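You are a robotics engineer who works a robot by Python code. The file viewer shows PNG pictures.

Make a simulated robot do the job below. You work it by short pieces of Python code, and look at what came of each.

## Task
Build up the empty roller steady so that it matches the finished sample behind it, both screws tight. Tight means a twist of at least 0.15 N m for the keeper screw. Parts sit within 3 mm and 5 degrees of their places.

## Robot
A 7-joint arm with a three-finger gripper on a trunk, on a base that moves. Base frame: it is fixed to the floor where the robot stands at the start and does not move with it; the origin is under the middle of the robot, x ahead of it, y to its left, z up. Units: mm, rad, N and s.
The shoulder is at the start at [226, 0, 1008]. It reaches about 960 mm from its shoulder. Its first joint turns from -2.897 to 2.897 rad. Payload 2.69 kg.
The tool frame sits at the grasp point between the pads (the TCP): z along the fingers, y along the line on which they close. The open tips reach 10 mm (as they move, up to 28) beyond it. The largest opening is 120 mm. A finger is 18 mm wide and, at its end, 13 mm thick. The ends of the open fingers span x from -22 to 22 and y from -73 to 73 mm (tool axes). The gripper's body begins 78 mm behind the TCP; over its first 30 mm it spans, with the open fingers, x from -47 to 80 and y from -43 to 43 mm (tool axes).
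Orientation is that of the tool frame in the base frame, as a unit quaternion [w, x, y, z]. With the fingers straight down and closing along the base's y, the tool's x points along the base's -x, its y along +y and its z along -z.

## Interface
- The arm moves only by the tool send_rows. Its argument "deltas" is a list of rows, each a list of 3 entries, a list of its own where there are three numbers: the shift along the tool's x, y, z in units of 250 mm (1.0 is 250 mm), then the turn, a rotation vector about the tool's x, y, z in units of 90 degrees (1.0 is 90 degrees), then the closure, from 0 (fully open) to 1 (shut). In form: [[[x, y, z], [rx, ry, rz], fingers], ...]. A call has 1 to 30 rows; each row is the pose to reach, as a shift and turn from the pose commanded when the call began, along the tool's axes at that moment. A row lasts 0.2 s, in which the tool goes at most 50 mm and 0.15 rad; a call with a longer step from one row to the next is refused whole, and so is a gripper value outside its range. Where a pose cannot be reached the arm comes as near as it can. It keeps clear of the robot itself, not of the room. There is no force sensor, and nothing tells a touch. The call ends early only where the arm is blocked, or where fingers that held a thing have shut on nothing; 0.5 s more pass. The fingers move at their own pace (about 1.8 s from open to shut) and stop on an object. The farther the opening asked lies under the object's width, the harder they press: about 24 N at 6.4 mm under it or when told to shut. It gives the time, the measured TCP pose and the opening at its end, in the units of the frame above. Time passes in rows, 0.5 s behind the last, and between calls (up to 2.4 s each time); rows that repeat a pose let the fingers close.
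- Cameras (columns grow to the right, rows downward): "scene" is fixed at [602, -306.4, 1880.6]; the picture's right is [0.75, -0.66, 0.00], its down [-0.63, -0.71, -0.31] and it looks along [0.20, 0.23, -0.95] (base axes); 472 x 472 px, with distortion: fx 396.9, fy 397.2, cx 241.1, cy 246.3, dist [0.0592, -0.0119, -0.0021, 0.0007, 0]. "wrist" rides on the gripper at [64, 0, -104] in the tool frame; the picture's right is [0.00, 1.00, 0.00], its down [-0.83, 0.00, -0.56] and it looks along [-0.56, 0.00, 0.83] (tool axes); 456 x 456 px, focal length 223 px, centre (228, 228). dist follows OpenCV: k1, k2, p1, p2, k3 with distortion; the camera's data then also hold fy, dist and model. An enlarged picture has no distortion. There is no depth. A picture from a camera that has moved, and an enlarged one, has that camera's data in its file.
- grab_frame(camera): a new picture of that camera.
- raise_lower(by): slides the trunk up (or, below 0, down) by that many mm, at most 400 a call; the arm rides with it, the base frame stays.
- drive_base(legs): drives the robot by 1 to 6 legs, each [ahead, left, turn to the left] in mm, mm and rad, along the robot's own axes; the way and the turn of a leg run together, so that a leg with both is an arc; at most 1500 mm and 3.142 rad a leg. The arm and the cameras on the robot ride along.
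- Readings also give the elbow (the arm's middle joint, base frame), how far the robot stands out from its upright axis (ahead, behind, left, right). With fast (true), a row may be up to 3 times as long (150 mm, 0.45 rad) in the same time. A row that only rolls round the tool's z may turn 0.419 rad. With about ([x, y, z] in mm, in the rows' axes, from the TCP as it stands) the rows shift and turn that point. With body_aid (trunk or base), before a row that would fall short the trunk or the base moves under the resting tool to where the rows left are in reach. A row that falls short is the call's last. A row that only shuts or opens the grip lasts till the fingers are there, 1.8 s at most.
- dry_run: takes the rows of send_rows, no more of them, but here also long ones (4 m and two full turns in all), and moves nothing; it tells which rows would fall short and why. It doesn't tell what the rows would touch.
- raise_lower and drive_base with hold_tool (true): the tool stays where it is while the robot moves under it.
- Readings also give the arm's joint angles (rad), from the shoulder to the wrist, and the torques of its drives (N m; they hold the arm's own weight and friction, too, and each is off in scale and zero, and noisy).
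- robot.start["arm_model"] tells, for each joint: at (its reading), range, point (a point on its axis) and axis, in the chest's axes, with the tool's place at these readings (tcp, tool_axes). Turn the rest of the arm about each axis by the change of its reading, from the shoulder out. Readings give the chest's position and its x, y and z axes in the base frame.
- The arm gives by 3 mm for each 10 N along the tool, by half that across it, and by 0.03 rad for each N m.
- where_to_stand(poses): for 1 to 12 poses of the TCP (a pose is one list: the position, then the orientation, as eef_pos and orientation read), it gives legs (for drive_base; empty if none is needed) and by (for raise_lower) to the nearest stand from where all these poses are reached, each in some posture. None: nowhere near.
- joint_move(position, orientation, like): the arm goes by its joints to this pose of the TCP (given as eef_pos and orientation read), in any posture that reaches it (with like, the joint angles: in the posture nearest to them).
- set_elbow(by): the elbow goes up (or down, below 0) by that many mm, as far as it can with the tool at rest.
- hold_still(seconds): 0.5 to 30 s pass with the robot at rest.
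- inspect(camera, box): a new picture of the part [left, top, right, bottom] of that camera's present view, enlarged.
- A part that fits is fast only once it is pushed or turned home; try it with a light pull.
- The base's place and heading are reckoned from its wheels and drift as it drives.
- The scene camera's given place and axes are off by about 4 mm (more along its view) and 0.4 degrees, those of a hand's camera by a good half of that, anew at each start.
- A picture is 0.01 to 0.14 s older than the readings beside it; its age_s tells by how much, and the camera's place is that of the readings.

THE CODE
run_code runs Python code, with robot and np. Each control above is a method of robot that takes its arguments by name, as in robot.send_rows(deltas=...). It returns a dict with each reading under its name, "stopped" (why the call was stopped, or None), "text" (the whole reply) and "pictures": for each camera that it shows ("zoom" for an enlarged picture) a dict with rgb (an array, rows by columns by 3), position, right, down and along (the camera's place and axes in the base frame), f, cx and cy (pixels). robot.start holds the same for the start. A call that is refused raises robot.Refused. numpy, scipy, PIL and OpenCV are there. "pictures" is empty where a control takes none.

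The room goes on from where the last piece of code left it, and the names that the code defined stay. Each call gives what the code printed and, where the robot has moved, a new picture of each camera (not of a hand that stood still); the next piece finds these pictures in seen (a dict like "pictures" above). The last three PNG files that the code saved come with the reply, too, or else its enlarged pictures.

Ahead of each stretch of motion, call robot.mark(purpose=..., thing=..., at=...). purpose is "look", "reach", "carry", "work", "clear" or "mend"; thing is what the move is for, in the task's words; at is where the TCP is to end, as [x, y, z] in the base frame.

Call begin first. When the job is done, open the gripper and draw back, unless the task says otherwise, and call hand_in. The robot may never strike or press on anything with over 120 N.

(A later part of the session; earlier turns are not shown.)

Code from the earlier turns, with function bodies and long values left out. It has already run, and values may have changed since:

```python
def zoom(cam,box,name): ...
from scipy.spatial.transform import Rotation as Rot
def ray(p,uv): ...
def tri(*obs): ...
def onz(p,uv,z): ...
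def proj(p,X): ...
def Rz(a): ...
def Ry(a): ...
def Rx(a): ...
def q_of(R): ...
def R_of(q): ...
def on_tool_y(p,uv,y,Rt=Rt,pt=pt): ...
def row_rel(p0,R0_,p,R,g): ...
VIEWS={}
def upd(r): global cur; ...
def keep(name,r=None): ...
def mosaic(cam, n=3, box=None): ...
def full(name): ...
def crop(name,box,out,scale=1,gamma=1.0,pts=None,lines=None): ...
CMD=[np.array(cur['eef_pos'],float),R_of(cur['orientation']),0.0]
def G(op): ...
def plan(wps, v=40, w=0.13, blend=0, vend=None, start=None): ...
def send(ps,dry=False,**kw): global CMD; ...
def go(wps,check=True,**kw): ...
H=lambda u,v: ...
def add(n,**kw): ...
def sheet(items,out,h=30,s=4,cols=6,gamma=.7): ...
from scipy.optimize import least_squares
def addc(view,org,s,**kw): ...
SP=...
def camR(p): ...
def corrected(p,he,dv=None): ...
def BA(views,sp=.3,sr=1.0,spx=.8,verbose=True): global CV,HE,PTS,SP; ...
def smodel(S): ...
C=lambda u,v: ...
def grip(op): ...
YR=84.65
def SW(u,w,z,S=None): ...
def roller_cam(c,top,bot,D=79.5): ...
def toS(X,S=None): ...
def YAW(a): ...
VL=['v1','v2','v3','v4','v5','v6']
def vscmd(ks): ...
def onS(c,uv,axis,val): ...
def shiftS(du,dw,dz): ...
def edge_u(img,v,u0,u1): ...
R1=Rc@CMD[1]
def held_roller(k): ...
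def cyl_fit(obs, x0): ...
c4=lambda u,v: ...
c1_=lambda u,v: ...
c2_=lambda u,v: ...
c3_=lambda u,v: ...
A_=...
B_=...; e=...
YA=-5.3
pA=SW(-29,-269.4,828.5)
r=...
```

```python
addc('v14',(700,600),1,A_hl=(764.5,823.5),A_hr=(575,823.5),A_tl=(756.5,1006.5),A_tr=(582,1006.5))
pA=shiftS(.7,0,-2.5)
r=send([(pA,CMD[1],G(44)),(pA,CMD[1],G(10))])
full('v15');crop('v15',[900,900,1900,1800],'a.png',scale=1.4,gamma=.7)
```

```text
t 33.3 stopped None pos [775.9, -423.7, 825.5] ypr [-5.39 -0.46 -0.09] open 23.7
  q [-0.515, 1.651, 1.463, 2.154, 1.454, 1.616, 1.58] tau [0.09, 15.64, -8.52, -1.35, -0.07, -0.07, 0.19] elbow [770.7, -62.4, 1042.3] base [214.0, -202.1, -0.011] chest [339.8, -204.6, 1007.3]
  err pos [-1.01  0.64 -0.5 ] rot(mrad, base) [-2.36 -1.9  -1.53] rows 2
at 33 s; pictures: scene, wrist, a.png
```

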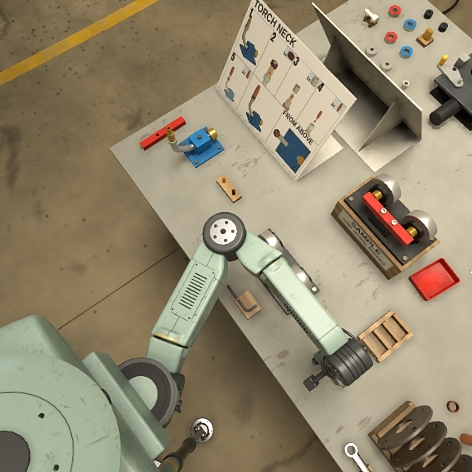

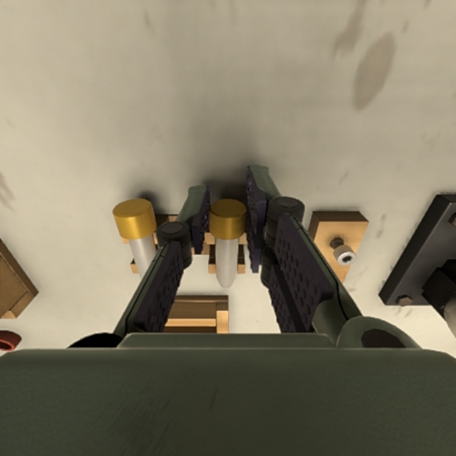

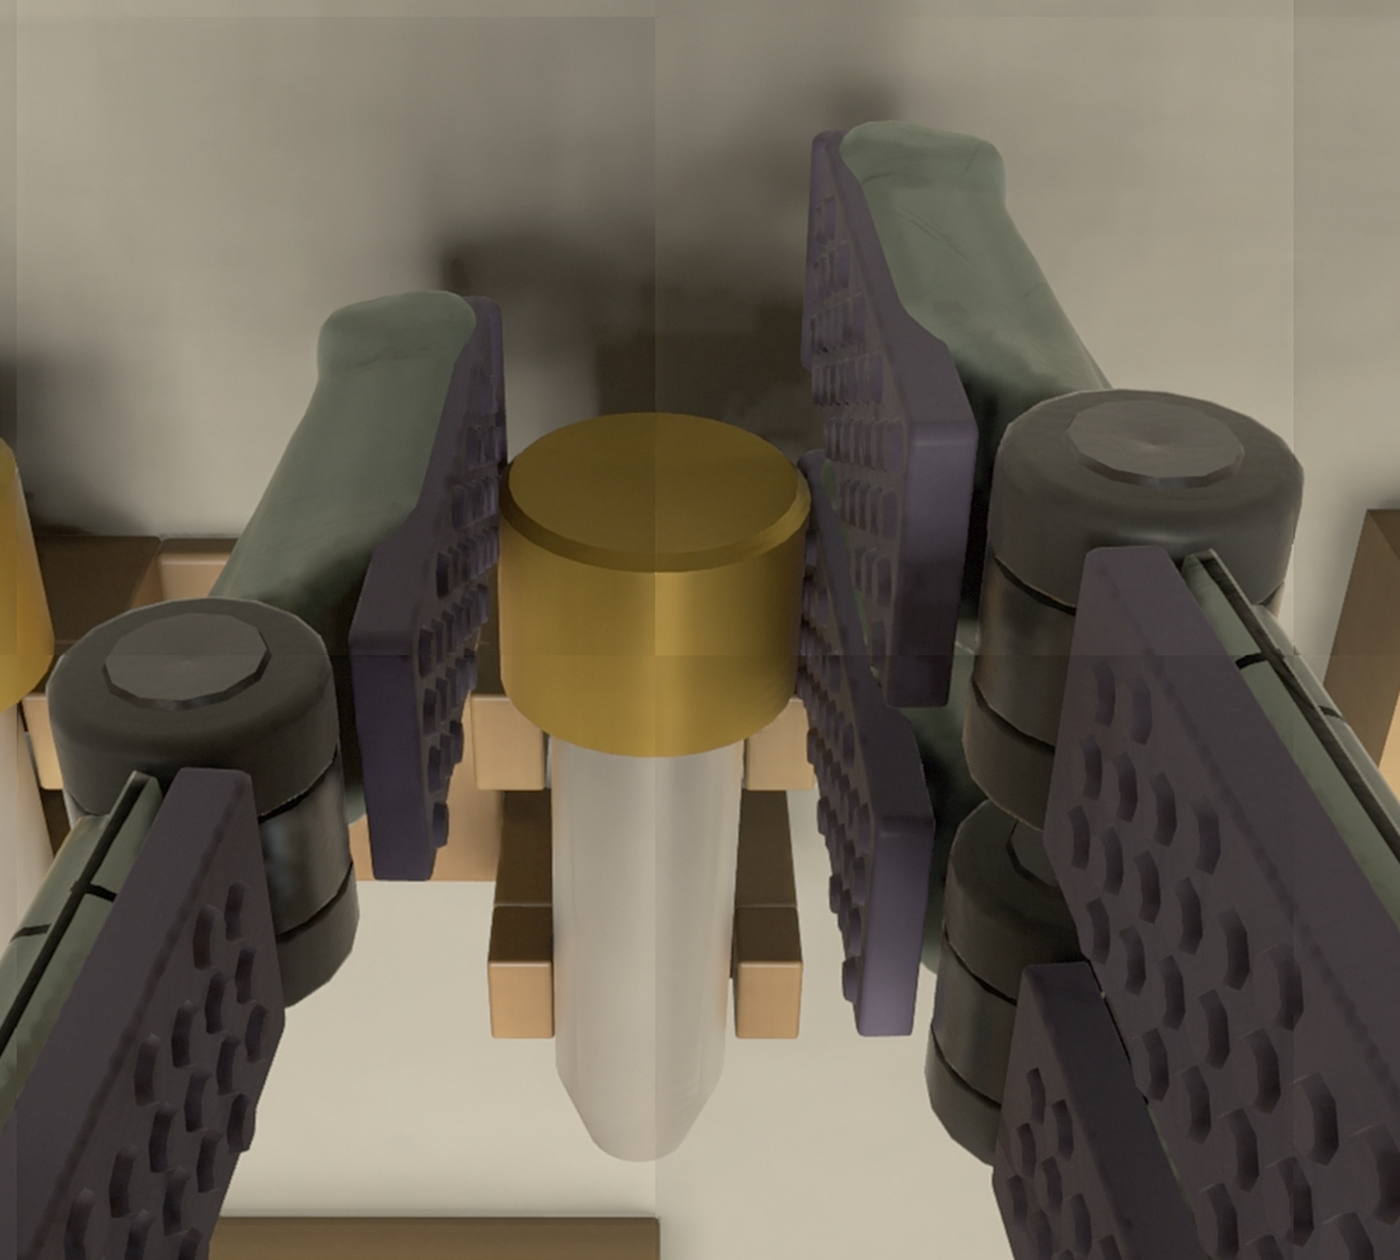

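```python
robot.mark(purpose='carry',thing='axle',at=list(map(float,SW(-52,61.7,866))))
r=go([(shiftS(0,0,22),CMD[1],G(10),12)])
full('v16');crop('v16',[900,900,1900,1800],'a.png',scale=1.4,gamma=.7)
```

```text
t 34.4 stopped None pos [774.5, -424.3, 848.2] ypr [-5.39 -0.35 -0.1 ] open 23.7
  q [-0.513, 1.679, 1.415, 2.147, 1.403, 1.642, 1.58] tau [-0.05, 15.69, -8.74, -1.78, -0.13, 0.01, 0.22] elbow [769.1, -64.3, 1052.6] base [214.0, -202.1, -0.011] chest [339.8, -204.6, 1007.3]
  err pos [-2.41  0.04  0.2 ] rot(mrad, base) [-2.27  0.1  -1.53] rows 4
at 34 s; pictures: scene, wrist, a.png
```

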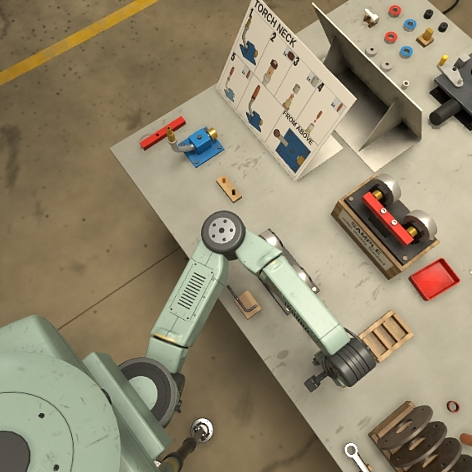

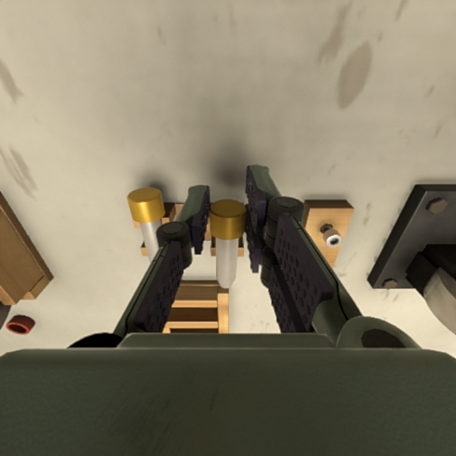

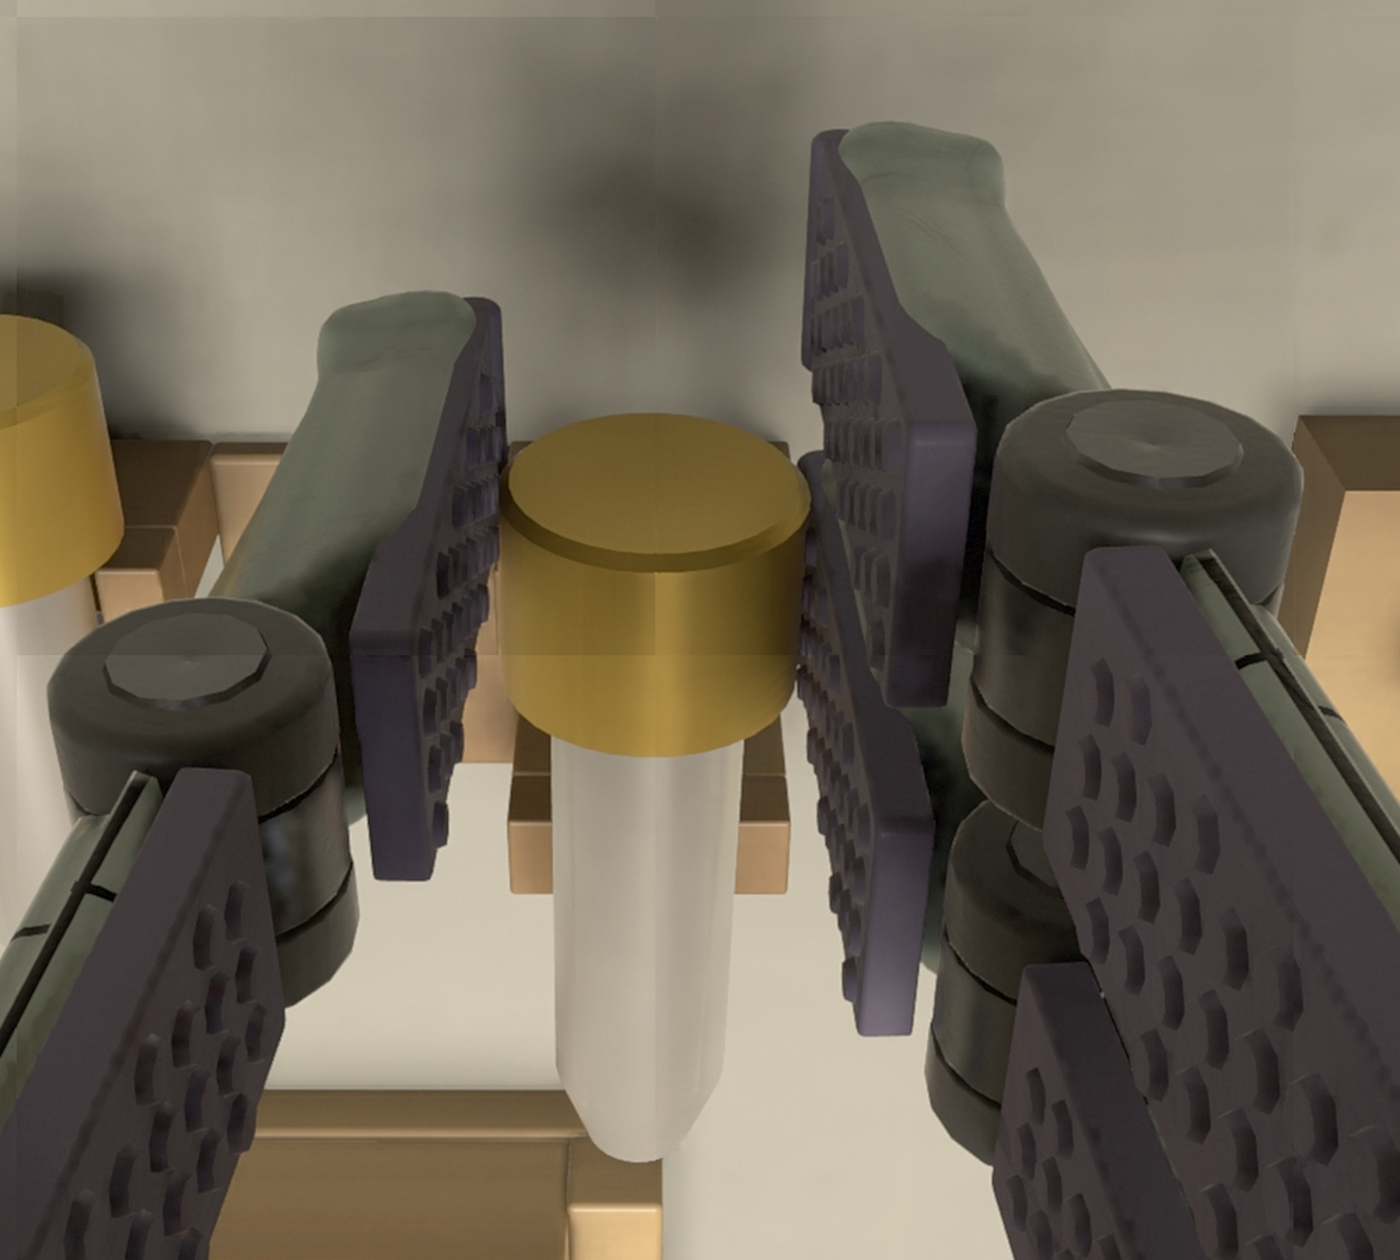

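```python
YI=YA+1.25
r=go([(SW(-40,-230,885),YAW(YA),G(10)),(SW(-52,45,885),YAW(YI),G(10)),(SW(-50,61.5,866),YAW(YI),G(10),18)],v=42,blend=25)
full('v17');crop('v17',[0,0,2736,2280],'b.png',scale=.5,gamma=.6);crop('v17',[1000,1400,1750,2050],'a.png',scale=1.8,gamma=.5)
```

```text
t 37.1 stopped None pos [786.3, -92.9, 864.3] ypr [-4.13 -0.12 -0.22] open 23.7
  q [-1.468, 1.679, 1.347, 2.248, 1.346, 1.67, 2.398] tau [-0.06, 15.08, -8.51, -1.9, -0.15, -0.15, 0.12] elbow [514.6, 144.0, 1053.3] base [214.0, -202.1, -0.011] chest [340.8, -204.3, 1008.9]
  err pos [-0.1  -0.03 -1.7 ] rot(mrad, base) [-4.07  4.14 -1.37] rows 11
at 37 s; pictures: scene, wrist, b.png, a.png
```

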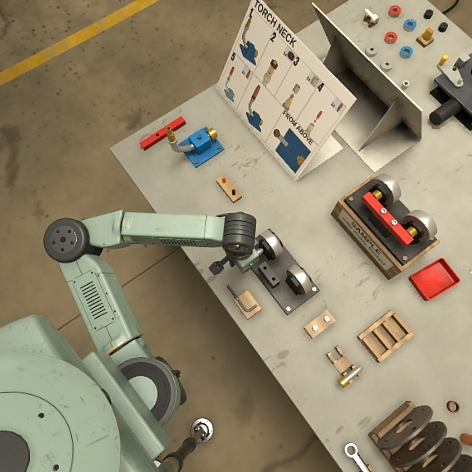

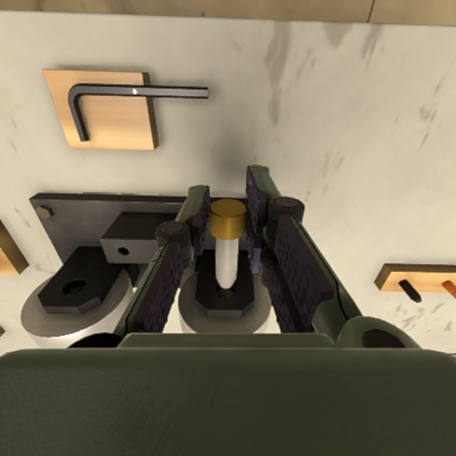

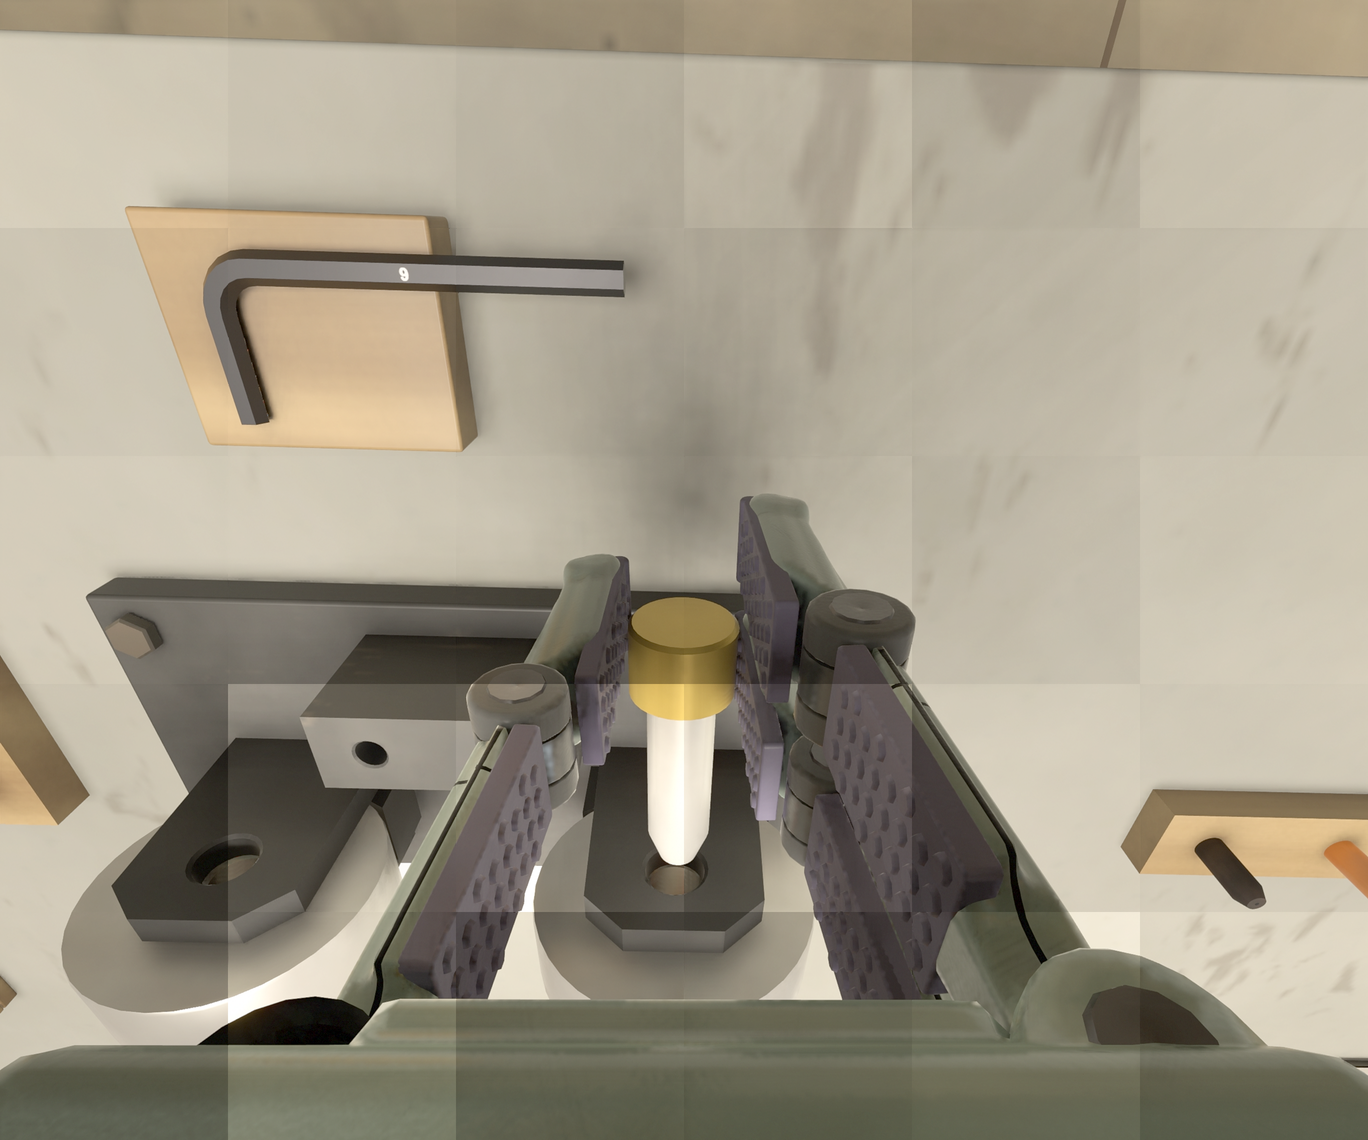

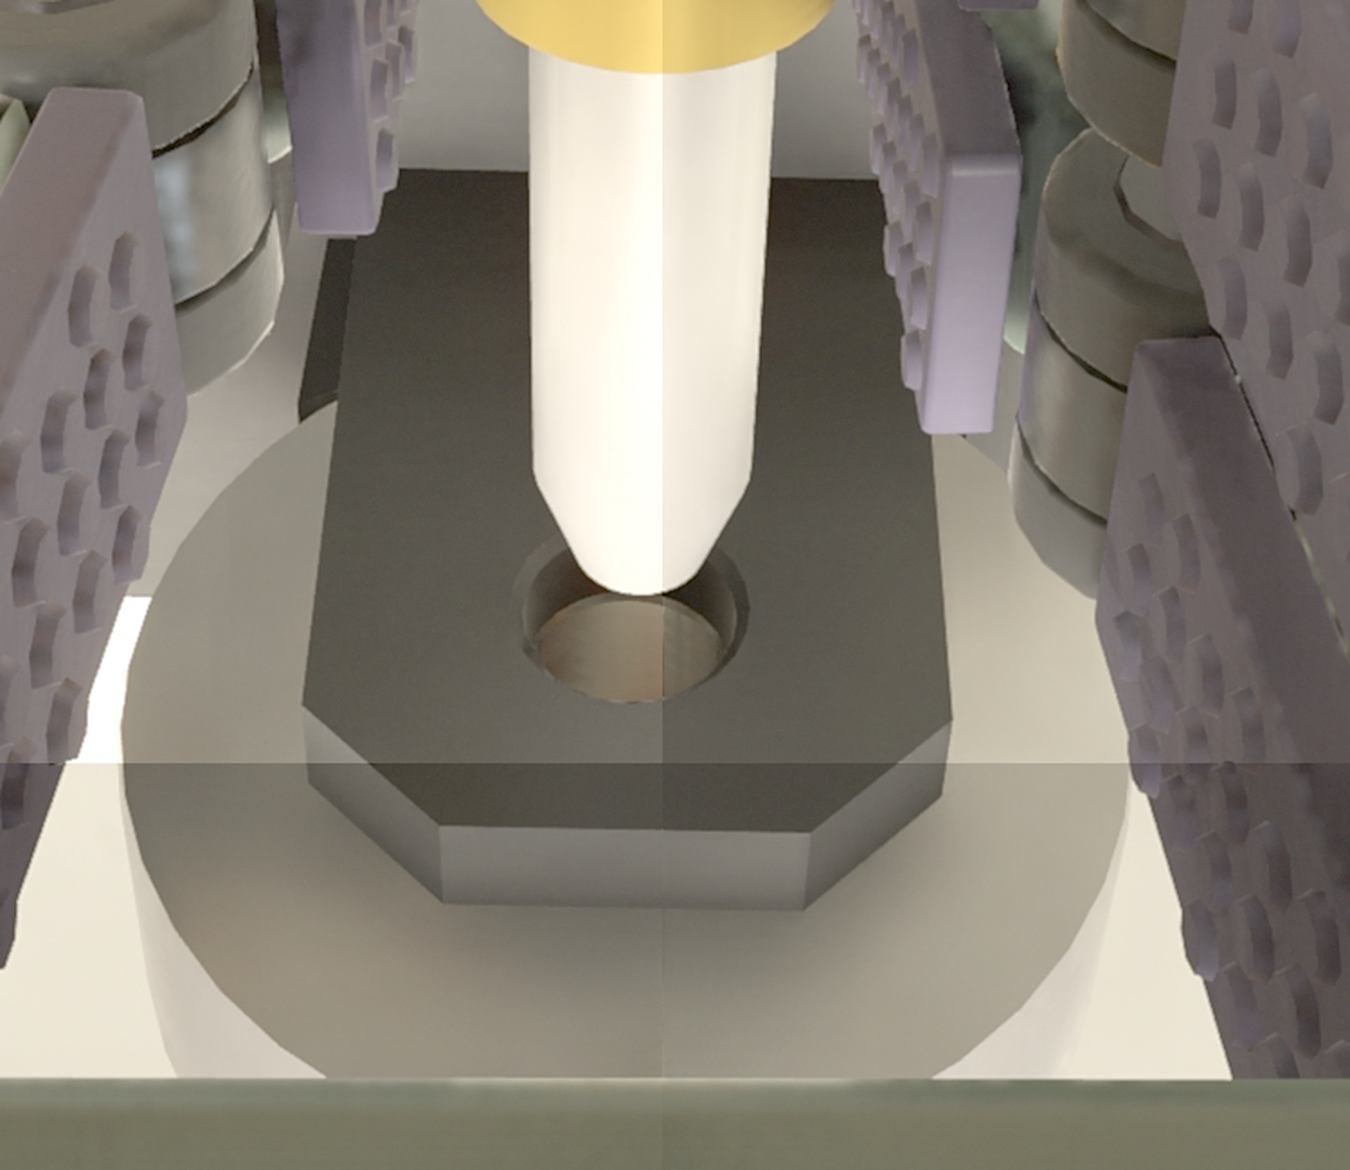

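```python
addc('v15',(900,900),1.4,A_tl=(768.5,999.5),A_tr=(521,999.5),A_hr=(509,743.5))
addc('v17',(1000,1400),1.8,L1is=(302,706),L1os=(953,719),L1it=(438,825),L1ot=(811,833),L2it=(443,903),L2ot=(804,910),L2is=(308,783),L2os=(942,796))
add('holeR',v17=(370,754));add('blkNRt',v17=(300,717));add('blkFRt',v17=(326,787));add('blkNRb',v17=(365,634.5));add('boltNR',v17=(129,638.5));add('keydot',v17=(404,274.5))
add('R1os',v17=(111.5,886));add('R1ot',v17=(128,919.5));add('R1it',v17=(227,921));add('R1is',v17=(294,890))
VL+=['v14','v15','v17'];BA(VL,sp=.6,sr=2,verbose=False)
print({k:round(float(v),2) for k,v in SP.items()})
vscmd(['v14','v15','v17'])
def axle_pts(c,head,wh,sh,ws,Dh=23.8,Ds=16.1):
    out=[]
    for (u,v),w,D in ((head,wh,Dh),(sh,ws,Ds)):
        dep=D*c['f']/w
        out.append(toS(c['position']+dep*(c['along']+c['right']*(u-1368)/c['f']+c['down']*(v-1368)/c['f'])))
    return np.array(out)
zA=np.mean([PTS[n][2] for n in ['A_hl','A_tl','A_hr','A_tr']])+.15
hd=(900+654/1.4,900+497/1.4);tp=(900+638/1.4,900+1122/1.4)
def xfer(k0,k1,uv,z):
    X=onz(CV[k0],uv,z);return toS(CV[k1]['position']+camR(CV[k1])@camR(CV[k0]).T@(X-CV[k0]['position']))
print(zA,'head',xfer('v15','v17',hd,zA),'tip',xfer('v15','v17',tp,zA))
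print('tip end px: v16',900+1161/1.4,'v17',1400+596/1.8, 900+638/1.4,1000+640/1.8)
```

```text
rms px 0.69 HE [ 0.45 -1.65 -1.18 -2.58 -0.9   0.51] sd [0.37 1.5  2.18 0.79 1.03 1.37]
{'x0': 830.46, 'y0': -158.64, 'yaw': -5.36, 'zp': 795.0, 'bu': 11.96, 'bw': 33.84, 'zb': 836.52, 's': 18.95, 'd': 61.81, 'u1': 29.93, 'u2': 38.97, 'u3': 65.39, 'u4': 74.42, 'cw': 23.9, 'zs': 856.59, 'tw': 12.97, 'zt': 866.49, 'zh': 847.06, 'un': -10.74, 'uf': 80.13, 'wb': 102.74, 'zbolt': 799.31, 'cwb': 25.84}
v14 rep vs cmd [  63.24   -1.17 -105.88] [  2.38 999.96   0.04] [-557.59    1.31  830.05]
v14 fit vs cmd [  65.38   -0.36 -106.14] [   2.35 1000.      0.33] [-559.48    1.04  828.84]
v15 rep vs cmd [  63.53    0.88 -105.58] [  1.98 999.99   0.24] [-558.65    0.81  829.35]
v15 fit vs cmd [  65.66    1.02 -106.15] [   1.05 1000.      1.11] [-561.54   -0.33  827.45]
v17 rep vs cmd [  63.62    1.28 -105.18] [   3.37 1000.06    5.1 ] [-553.77   -2.4   832.63]
v17 fit vs cmd [  65.37    1.47 -105.61] [  2.68 999.98   5.92] [-556.05   -3.43  831.14]
806.6576602536262 head [-45.56  62.3  845.65] tip [ 24.52  62.49 845.19]
tip end px: v16 1729.2857142857142 v17 1731.111111111111 1355.7142857142858 1355.5555555555557
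at 37 s; pictures: none, as the robot has not moved
```

```python
def errS(r): return Rz(-SP['yaw'])@(np.array(r['eef_pos'])-CMD[0])
robot.mark(purpose='work',thing='axle',at=list(map(float,shiftS(57,-.6,1.3))))
r=go([(shiftS(3,-.6,1.3),CMD[1],G(10),5),(shiftS(30,-.6,1.3),CMD[1],G(10),7)])
print(errS(r))
if errS(r)[0]>-4:
    r=go([(shiftS(27,0,0),CMD[1],G(10),7)]);print(errS(r))
full('v18');crop('v18',[700,900,2100,2000],'a.png',scale=1,gamma=.6)
```

```text
t 38.5 stopped None pos [814.0, -96.2, 866.5] ypr [-3.78 -0.23 -0.11] open 23.7
  q [-1.391, 1.688, 1.367, 2.164, 1.36, 1.669, 2.403] tau [1.06, 14.94, -8.8, -1.29, -0.23, -0.81, 0.28] elbow [539.1, 138.8, 1058.4] base [213.9, -202.1, -0.011] chest [340.7, -204.1, 1008.9]
  err pos [-2.21  0.06 -0.8 ] rot(mrad, base) [-2.15  2.07  4.64] rows 6
[-2.21 -0.14 -0.8 ]
t 39.9 stopped None pos [840.3, -98.2, 865.3] ypr [-3.9  -0.35 -0.1 ] open 23.7
  q [-1.328, 1.693, 1.386, 2.084, 1.375, 1.665, 2.424] tau [2.68, 15.48, -9.45, -1.73, -0.13, -1.43, 0.21] elbow [564.1, 131.8, 1055.6] base [213.9, -202.1, -0.011] chest [340.6, -204.1, 1008.9]
  err pos [-2.79  0.58 -2.  ] rot(mrad, base) [-2.22  0.07  2.64] rows 6
[-2.84  0.32 -2.  ]
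at 40 s; pictures: scene, wrist, a.png
```

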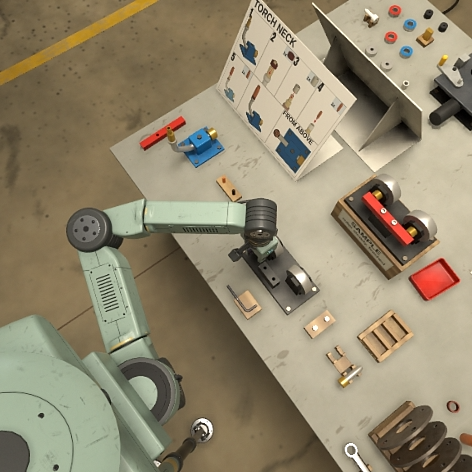

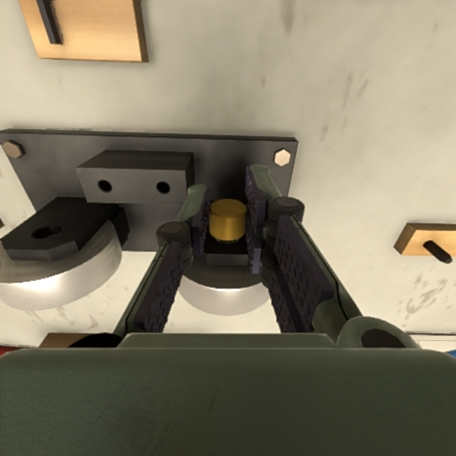

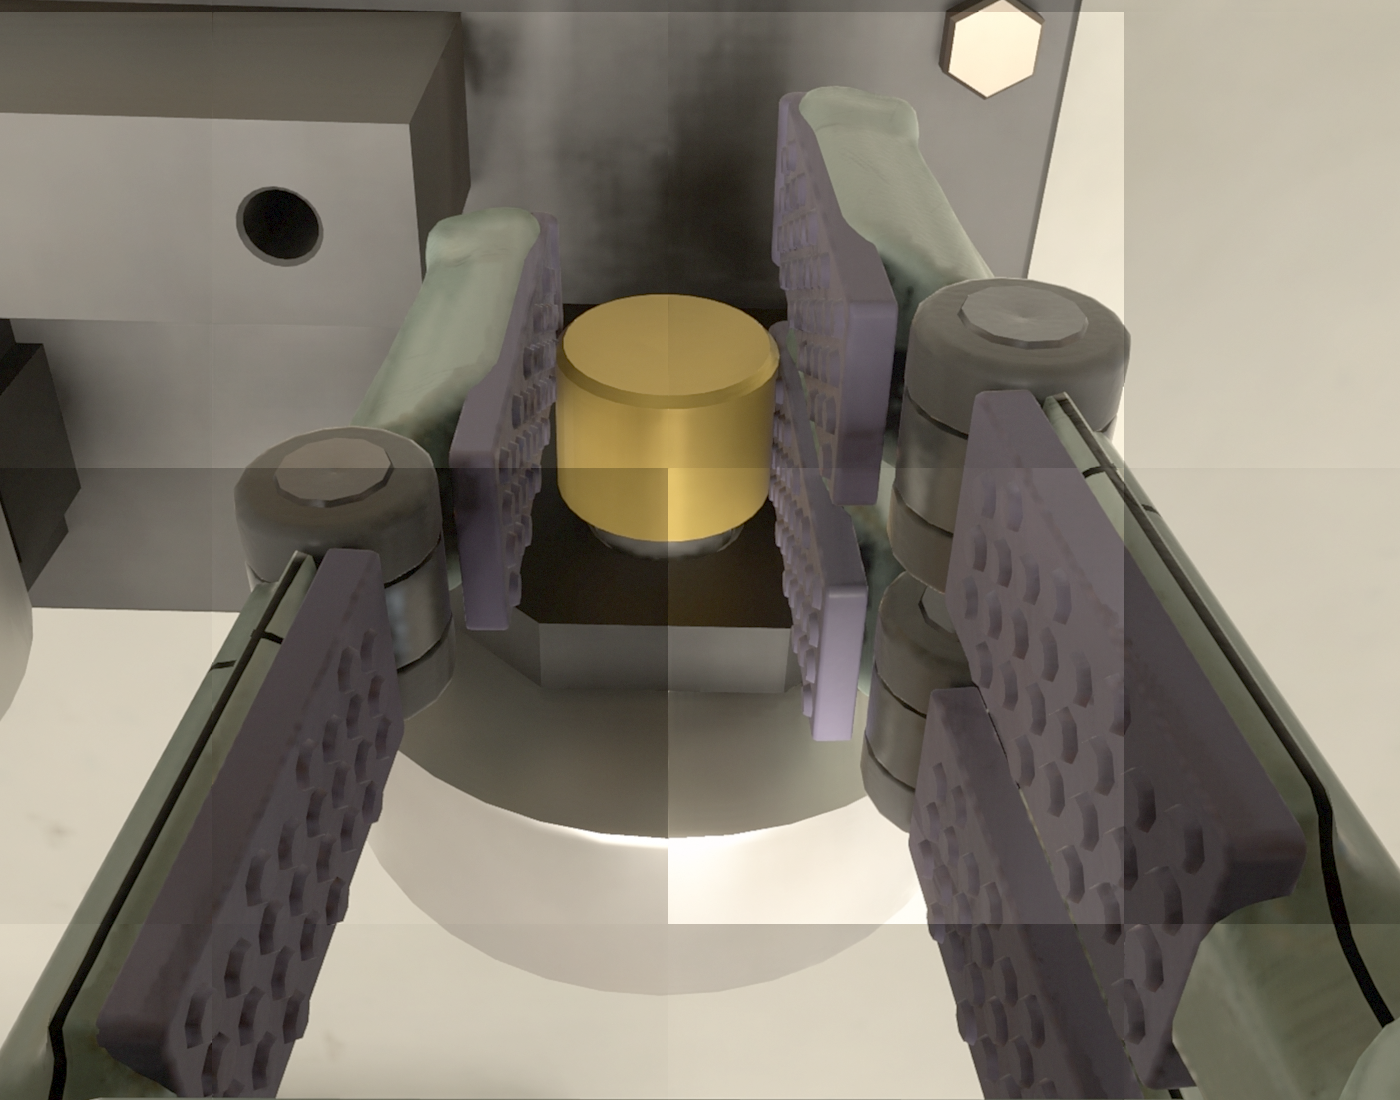

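```python
addc('v18',(700,900),1,holeL=(279.5,226),blkNLt=(409,124),blkNLb=(461,12),blkFLb=(470,187),boltNL=(995,49),L1it=(539,622),L2it=(541,686),L2ot=(784,692))
add('holeR',v18=(105*3,186.3*3))
VL+=['v18'];BA(VL,sp=.6,sr=2,verbose=False)
print('head',xfer('v15','v18',hd,zA),'tip',xfer('v15','v18',tp,zA),'cmd',toS(CMD[0]))
def push_home(wc,z):
    ps=[(shiftS(-2,0,0),CMD[1],G(10)),(shiftS(-2,0,0),CMD[1],G(33))]
    ps+=plan([(SW(-21,wc,z),YAW(YA),G(33),14)],start=ps[-1])
    ps+=plan([(SW(-21,wc-9,z),YAW(YA),G(14),5)],start=ps[-1])
    ps+=plan([(SW(-5,wc-9,z),YAW(YA),G(14),5)],start=ps[-1])
    return send(ps)
robot.mark(purpose='work',thing='axle',at=list(map(float,SW(-10,52,867))))
r=push_home(61,867.3);print(errS(r))
full('v19');crop('v19',[500,800,2000,2000],'a.png',scale=.9,gamma=.6)
```

```text
rms px 0.69 HE [ 0.4  -1.72 -1.24 -2.51 -1.17  0.75] sd [0.34 1.5  2.19 0.77 0.99 1.31]
head [  9.18  61.42 846.38] tip [ 79.29  61.88 845.9 ] cmd [  6.88  60.81 867.3 ]
t 43.3 stopped None pos [825.2, -107.3, 867.8] ypr [-5.39  0.11 -0.01] open 12.9
  q [-1.339, 1.695, 1.375, 2.131, 1.36, 1.672, 2.412] tau [1.36, 15.13, -8.73, -4.36, 2.15, -1.98, 0.21] elbow [559.8, 133.6, 1059.5] base [213.7, -202.2, -0.011] chest [339.6, -205.0, 1009.3]
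  err pos [-5.25 -0.86  0.5 ] rot(mrad, base) [ 0.1   8.   -1.52] rows 15
[-5.14 -1.35  0.5 ]
at 43 s; pictures: scene, wrist, a.png
```

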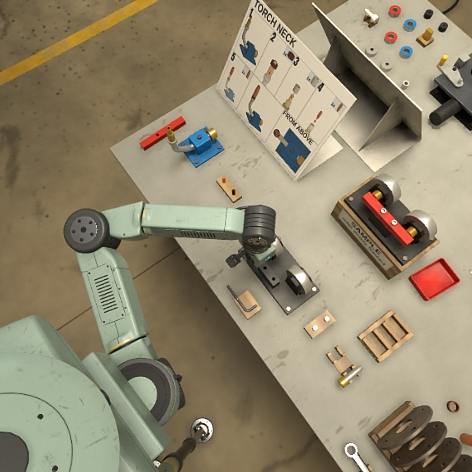

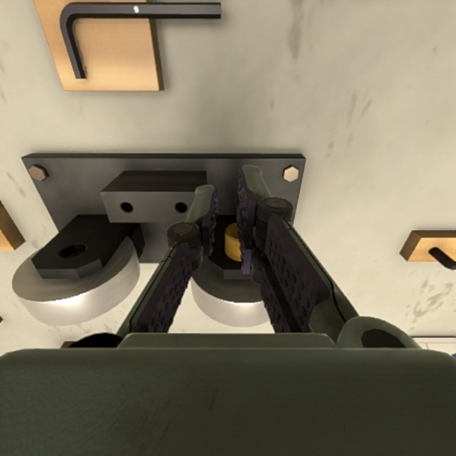

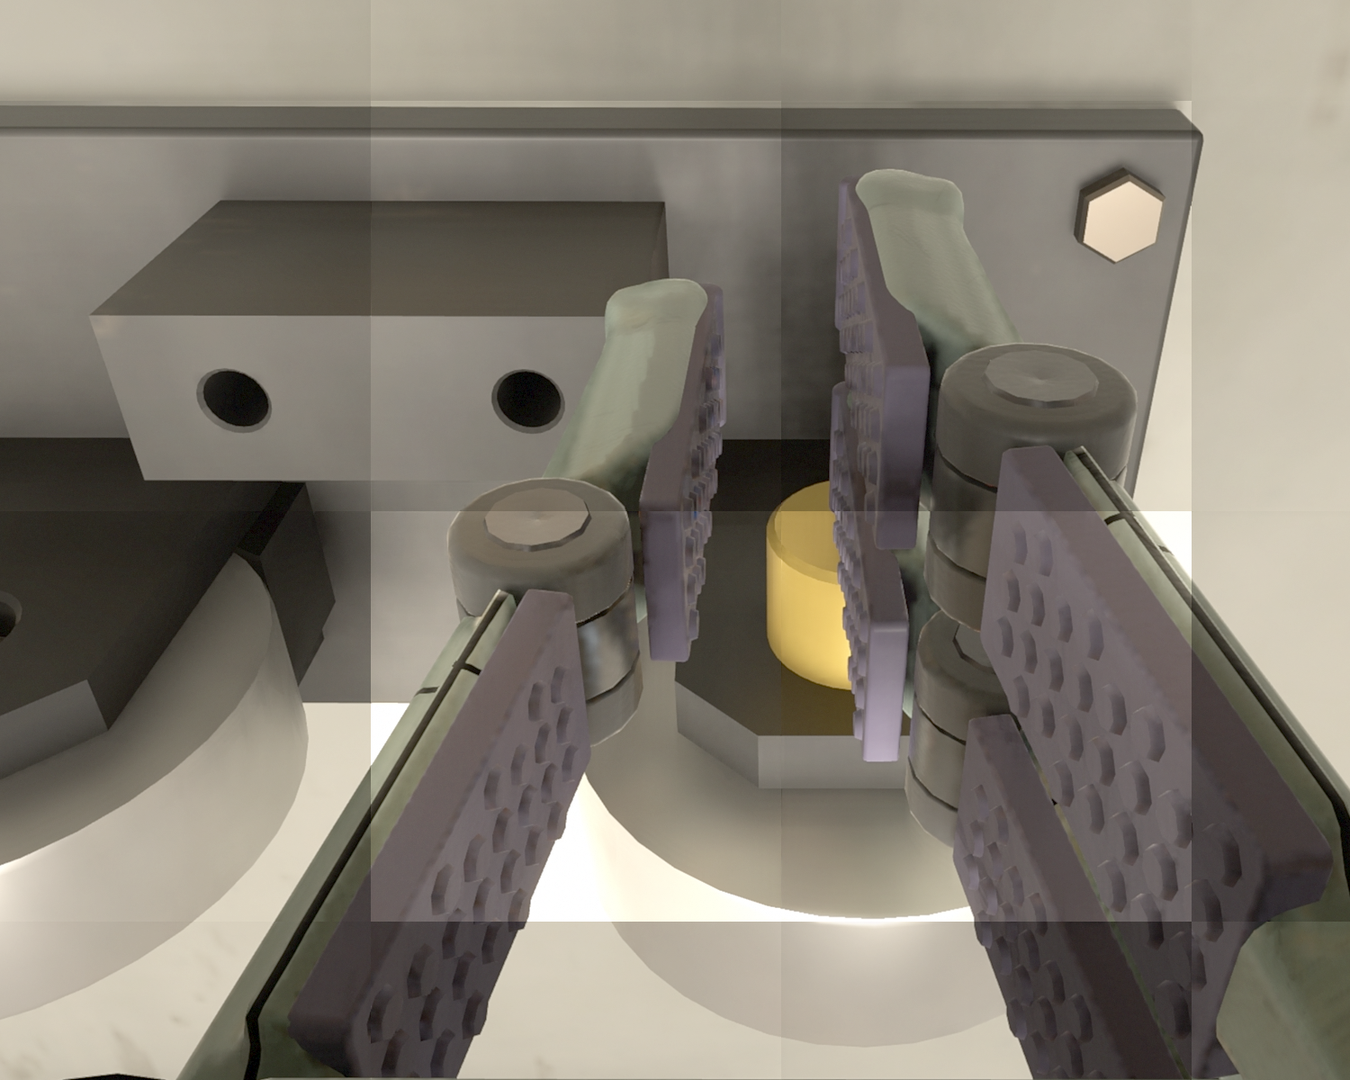

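```python
addc('v19',(500,800),.9,holeL=(528,401),holeR=(234,400),blkNRt=(90,315),blkFRt=(144,479),blkNRb=(220,200),blkNLb=(664,202),boltNL=(1122,221),L1it=(758,736),L2it=(759,787),L1is=(675,679),L2is=(678,733),R1is=(88,680),R2is=(108,730))
VL+=['v19'];BA(VL,sp=.6,sr=2,verbose=False)
def circ_u(k,u,w,z,r): 
    return proj(CV[k],[SW(u,w+r*np.cos(a),z+r*np.sin(a)) for a in np.linspace(0,2*np.pi,60)]).tolist()
crop('v19',[1300,1280,1560,1680],'a.png',scale=3,gamma=.7,lines=[circ_u('v19',SP['u1'],SP['d'],SP['zh']-.3,11.95),circ_u('v19',SP['u1']-17,SP['d'],SP['zh']-.3,11.95)])
print([ (n,toS(PTS[n])) for n in ['A_hl','A_hr','B_hl','B_hr']],toS(pA))
```

```text
rms px 0.69 HE [ 0.31 -1.63 -1.25 -2.44 -0.97  0.59] sd [0.33 1.49 2.18 0.75 0.96 1.28]
[('A_hl', array([   0.24, -258.25,  806.17])), ('A_hr', array([   0.14, -280.96,  806.59])), ('B_hl', array([   0.07, -317.9 ,  806.44])), ('B_hr', array([  -0.06, -340.9 ,  806.31]))] [ -28.6  -269.62  826.  ]
at 43 s; pictures: a.png
```

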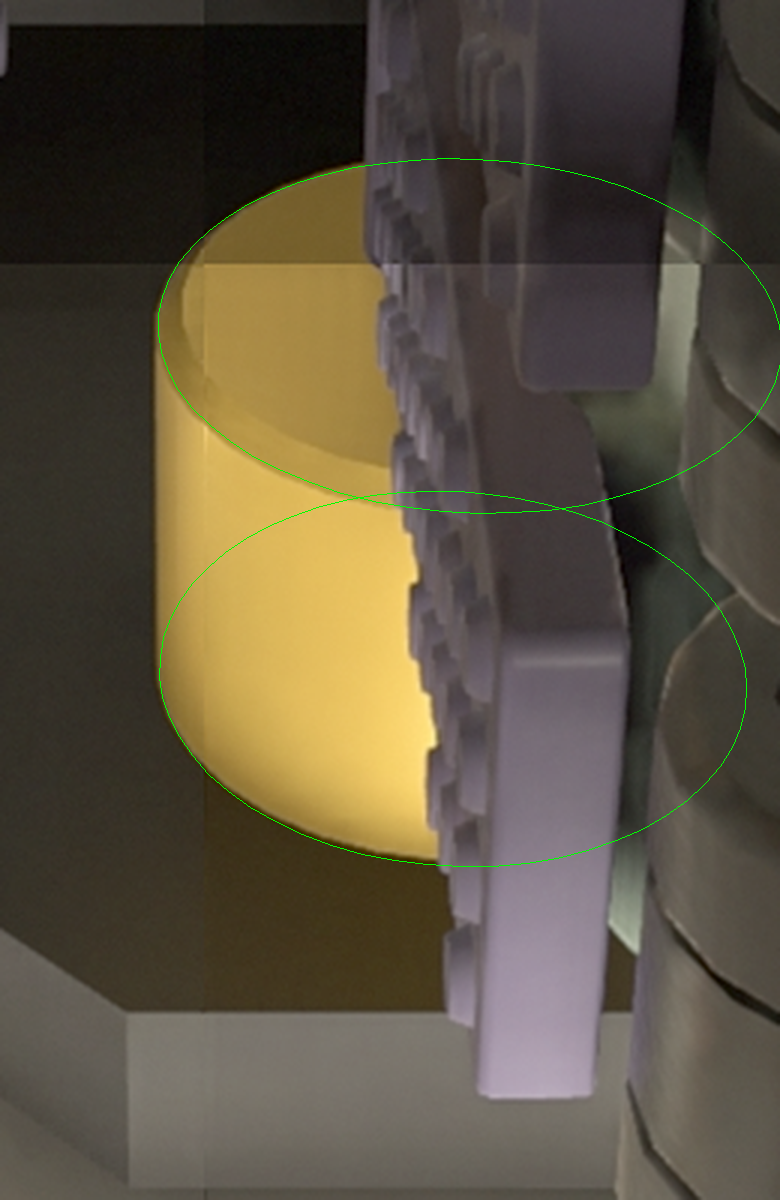

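```python
pB=SW(-28.4,-329.6,826)
robot.mark(purpose='reach',thing='second axle',at=list(map(float,pB)))
r=go([(SW(-24,52,869),YAW(YA),G(14),18),(SW(-32,20,890),YAW(YA),G(24),35),(SW(-28.4,-329.6,885),YAW(YA),G(44),48),(pB,YAW(YA),G(44),20)],blend=20)
full('v20');crop('v20',[700,600,2100,1800],'a.png',scale=1,gamma=.7)
```

```text
t 46.5 stopped None pos [769.8, -484.5, 826.7] ypr [-5.16 -0.34  0.02] open 43.9
  q [-0.344, 1.838, 1.588, 2.051, 1.347, 1.435, 1.532] tau [-0.37, 15.98, -8.71, -2.13, -0.03, -0.1, 0.23] elbow [780.7, -128.8, 1103.4] base [214.0, -202.2, -0.011] chest [340.9, -204.7, 1008.1]
  err pos [-1.7  -0.42  0.7 ] rot(mrad, base) [-0.28  0.01  2.47] rows 14
at 47 s; pictures: scene, wrist, a.png
```

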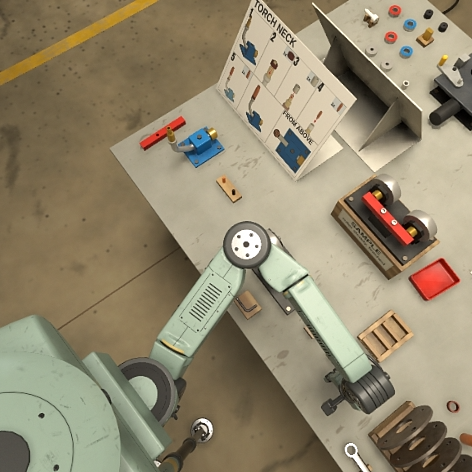

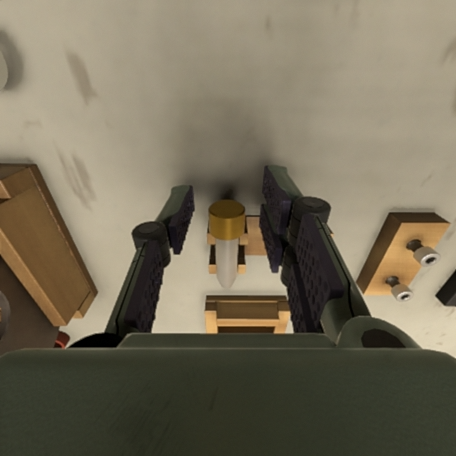

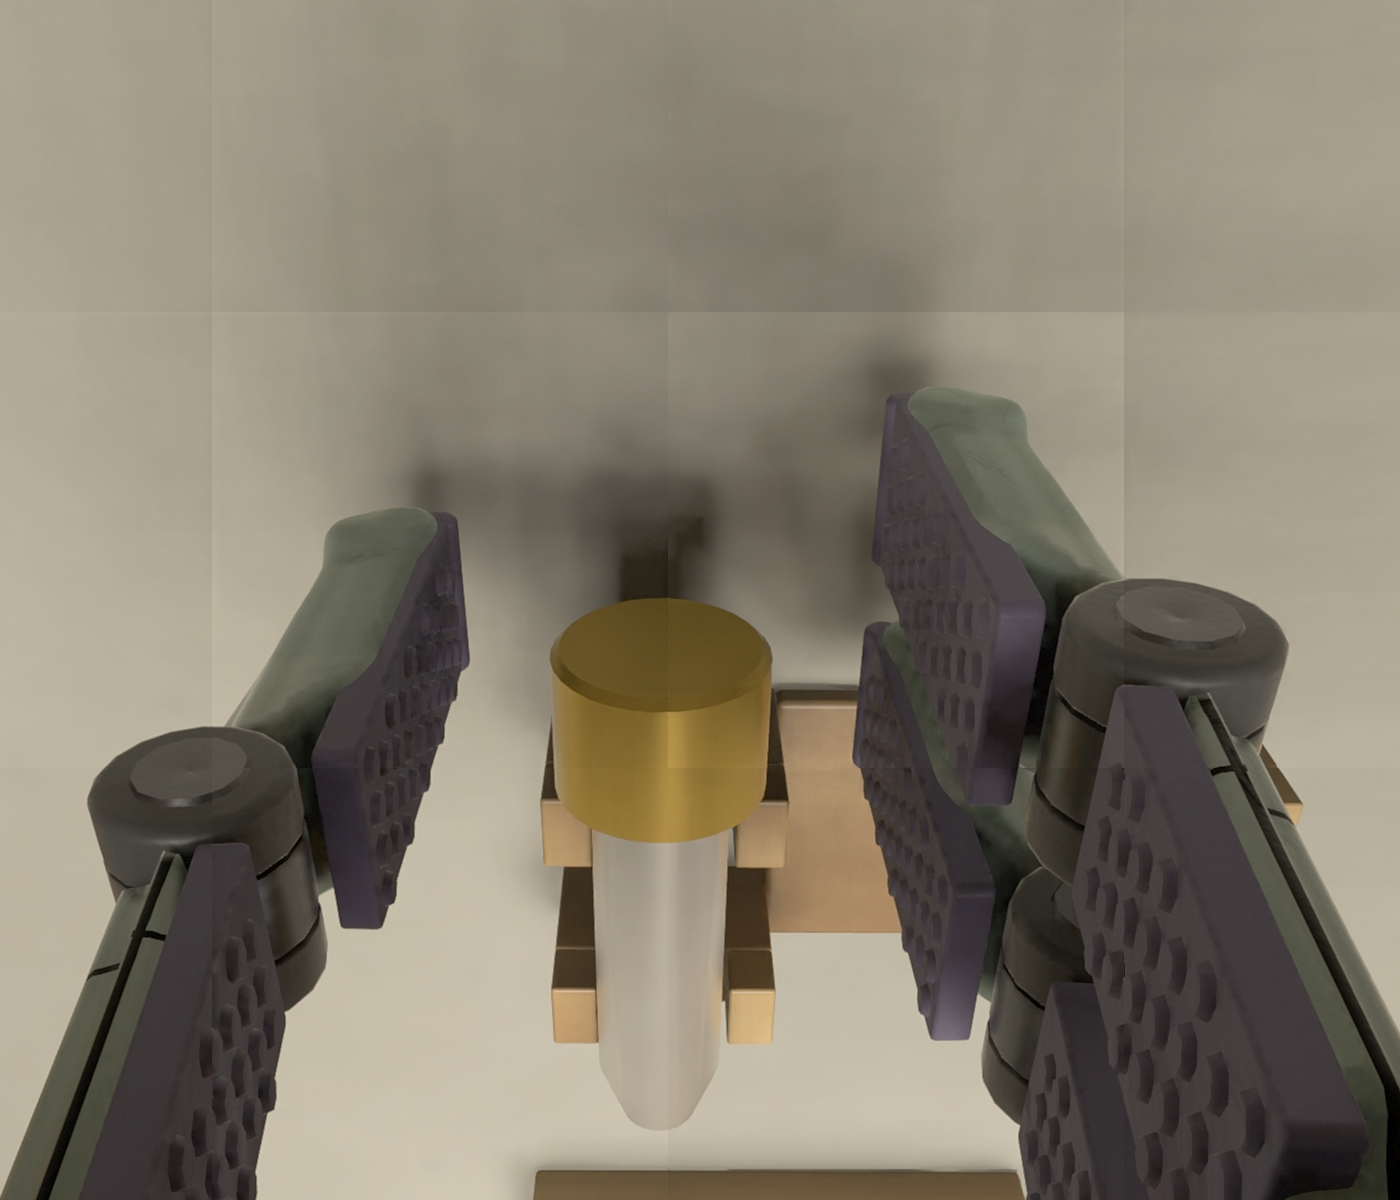

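```python
addc('v20',(700,600),1,B_hl=(761,833.5),B_hr=(569,833),B_tl=(751,1016),B_tr=(575.5,1015.5))
pB=shiftS(.8,-.3,-.7)
r=send([(pB,CMD[1],G(44)),(pB,CMD[1],G(10))])
full('v21');crop('v21',[900,900,1900,1800],'a.png',scale=1.4,gamma=.7)
```

```text
t 47.6 stopped None pos [770.8, -484.1, 826.7] ypr [-5.16 -0.34  0.02] open 24.1
  q [-0.344, 1.838, 1.59, 2.051, 1.349, 1.433, 1.532] tau [0.19, 15.89, -8.72, -2.49, -0.04, -0.06, 0.16] elbow [780.7, -128.8, 1103.4] base [214.0, -202.1, -0.011] chest [340.8, -204.7, 1008.1]
  err pos [-1.47  0.35  1.4 ] rot(mrad, base) [-0.28  0.01  2.47] rows 2
at 48 s; pictures: scene, wrist, a.png
```

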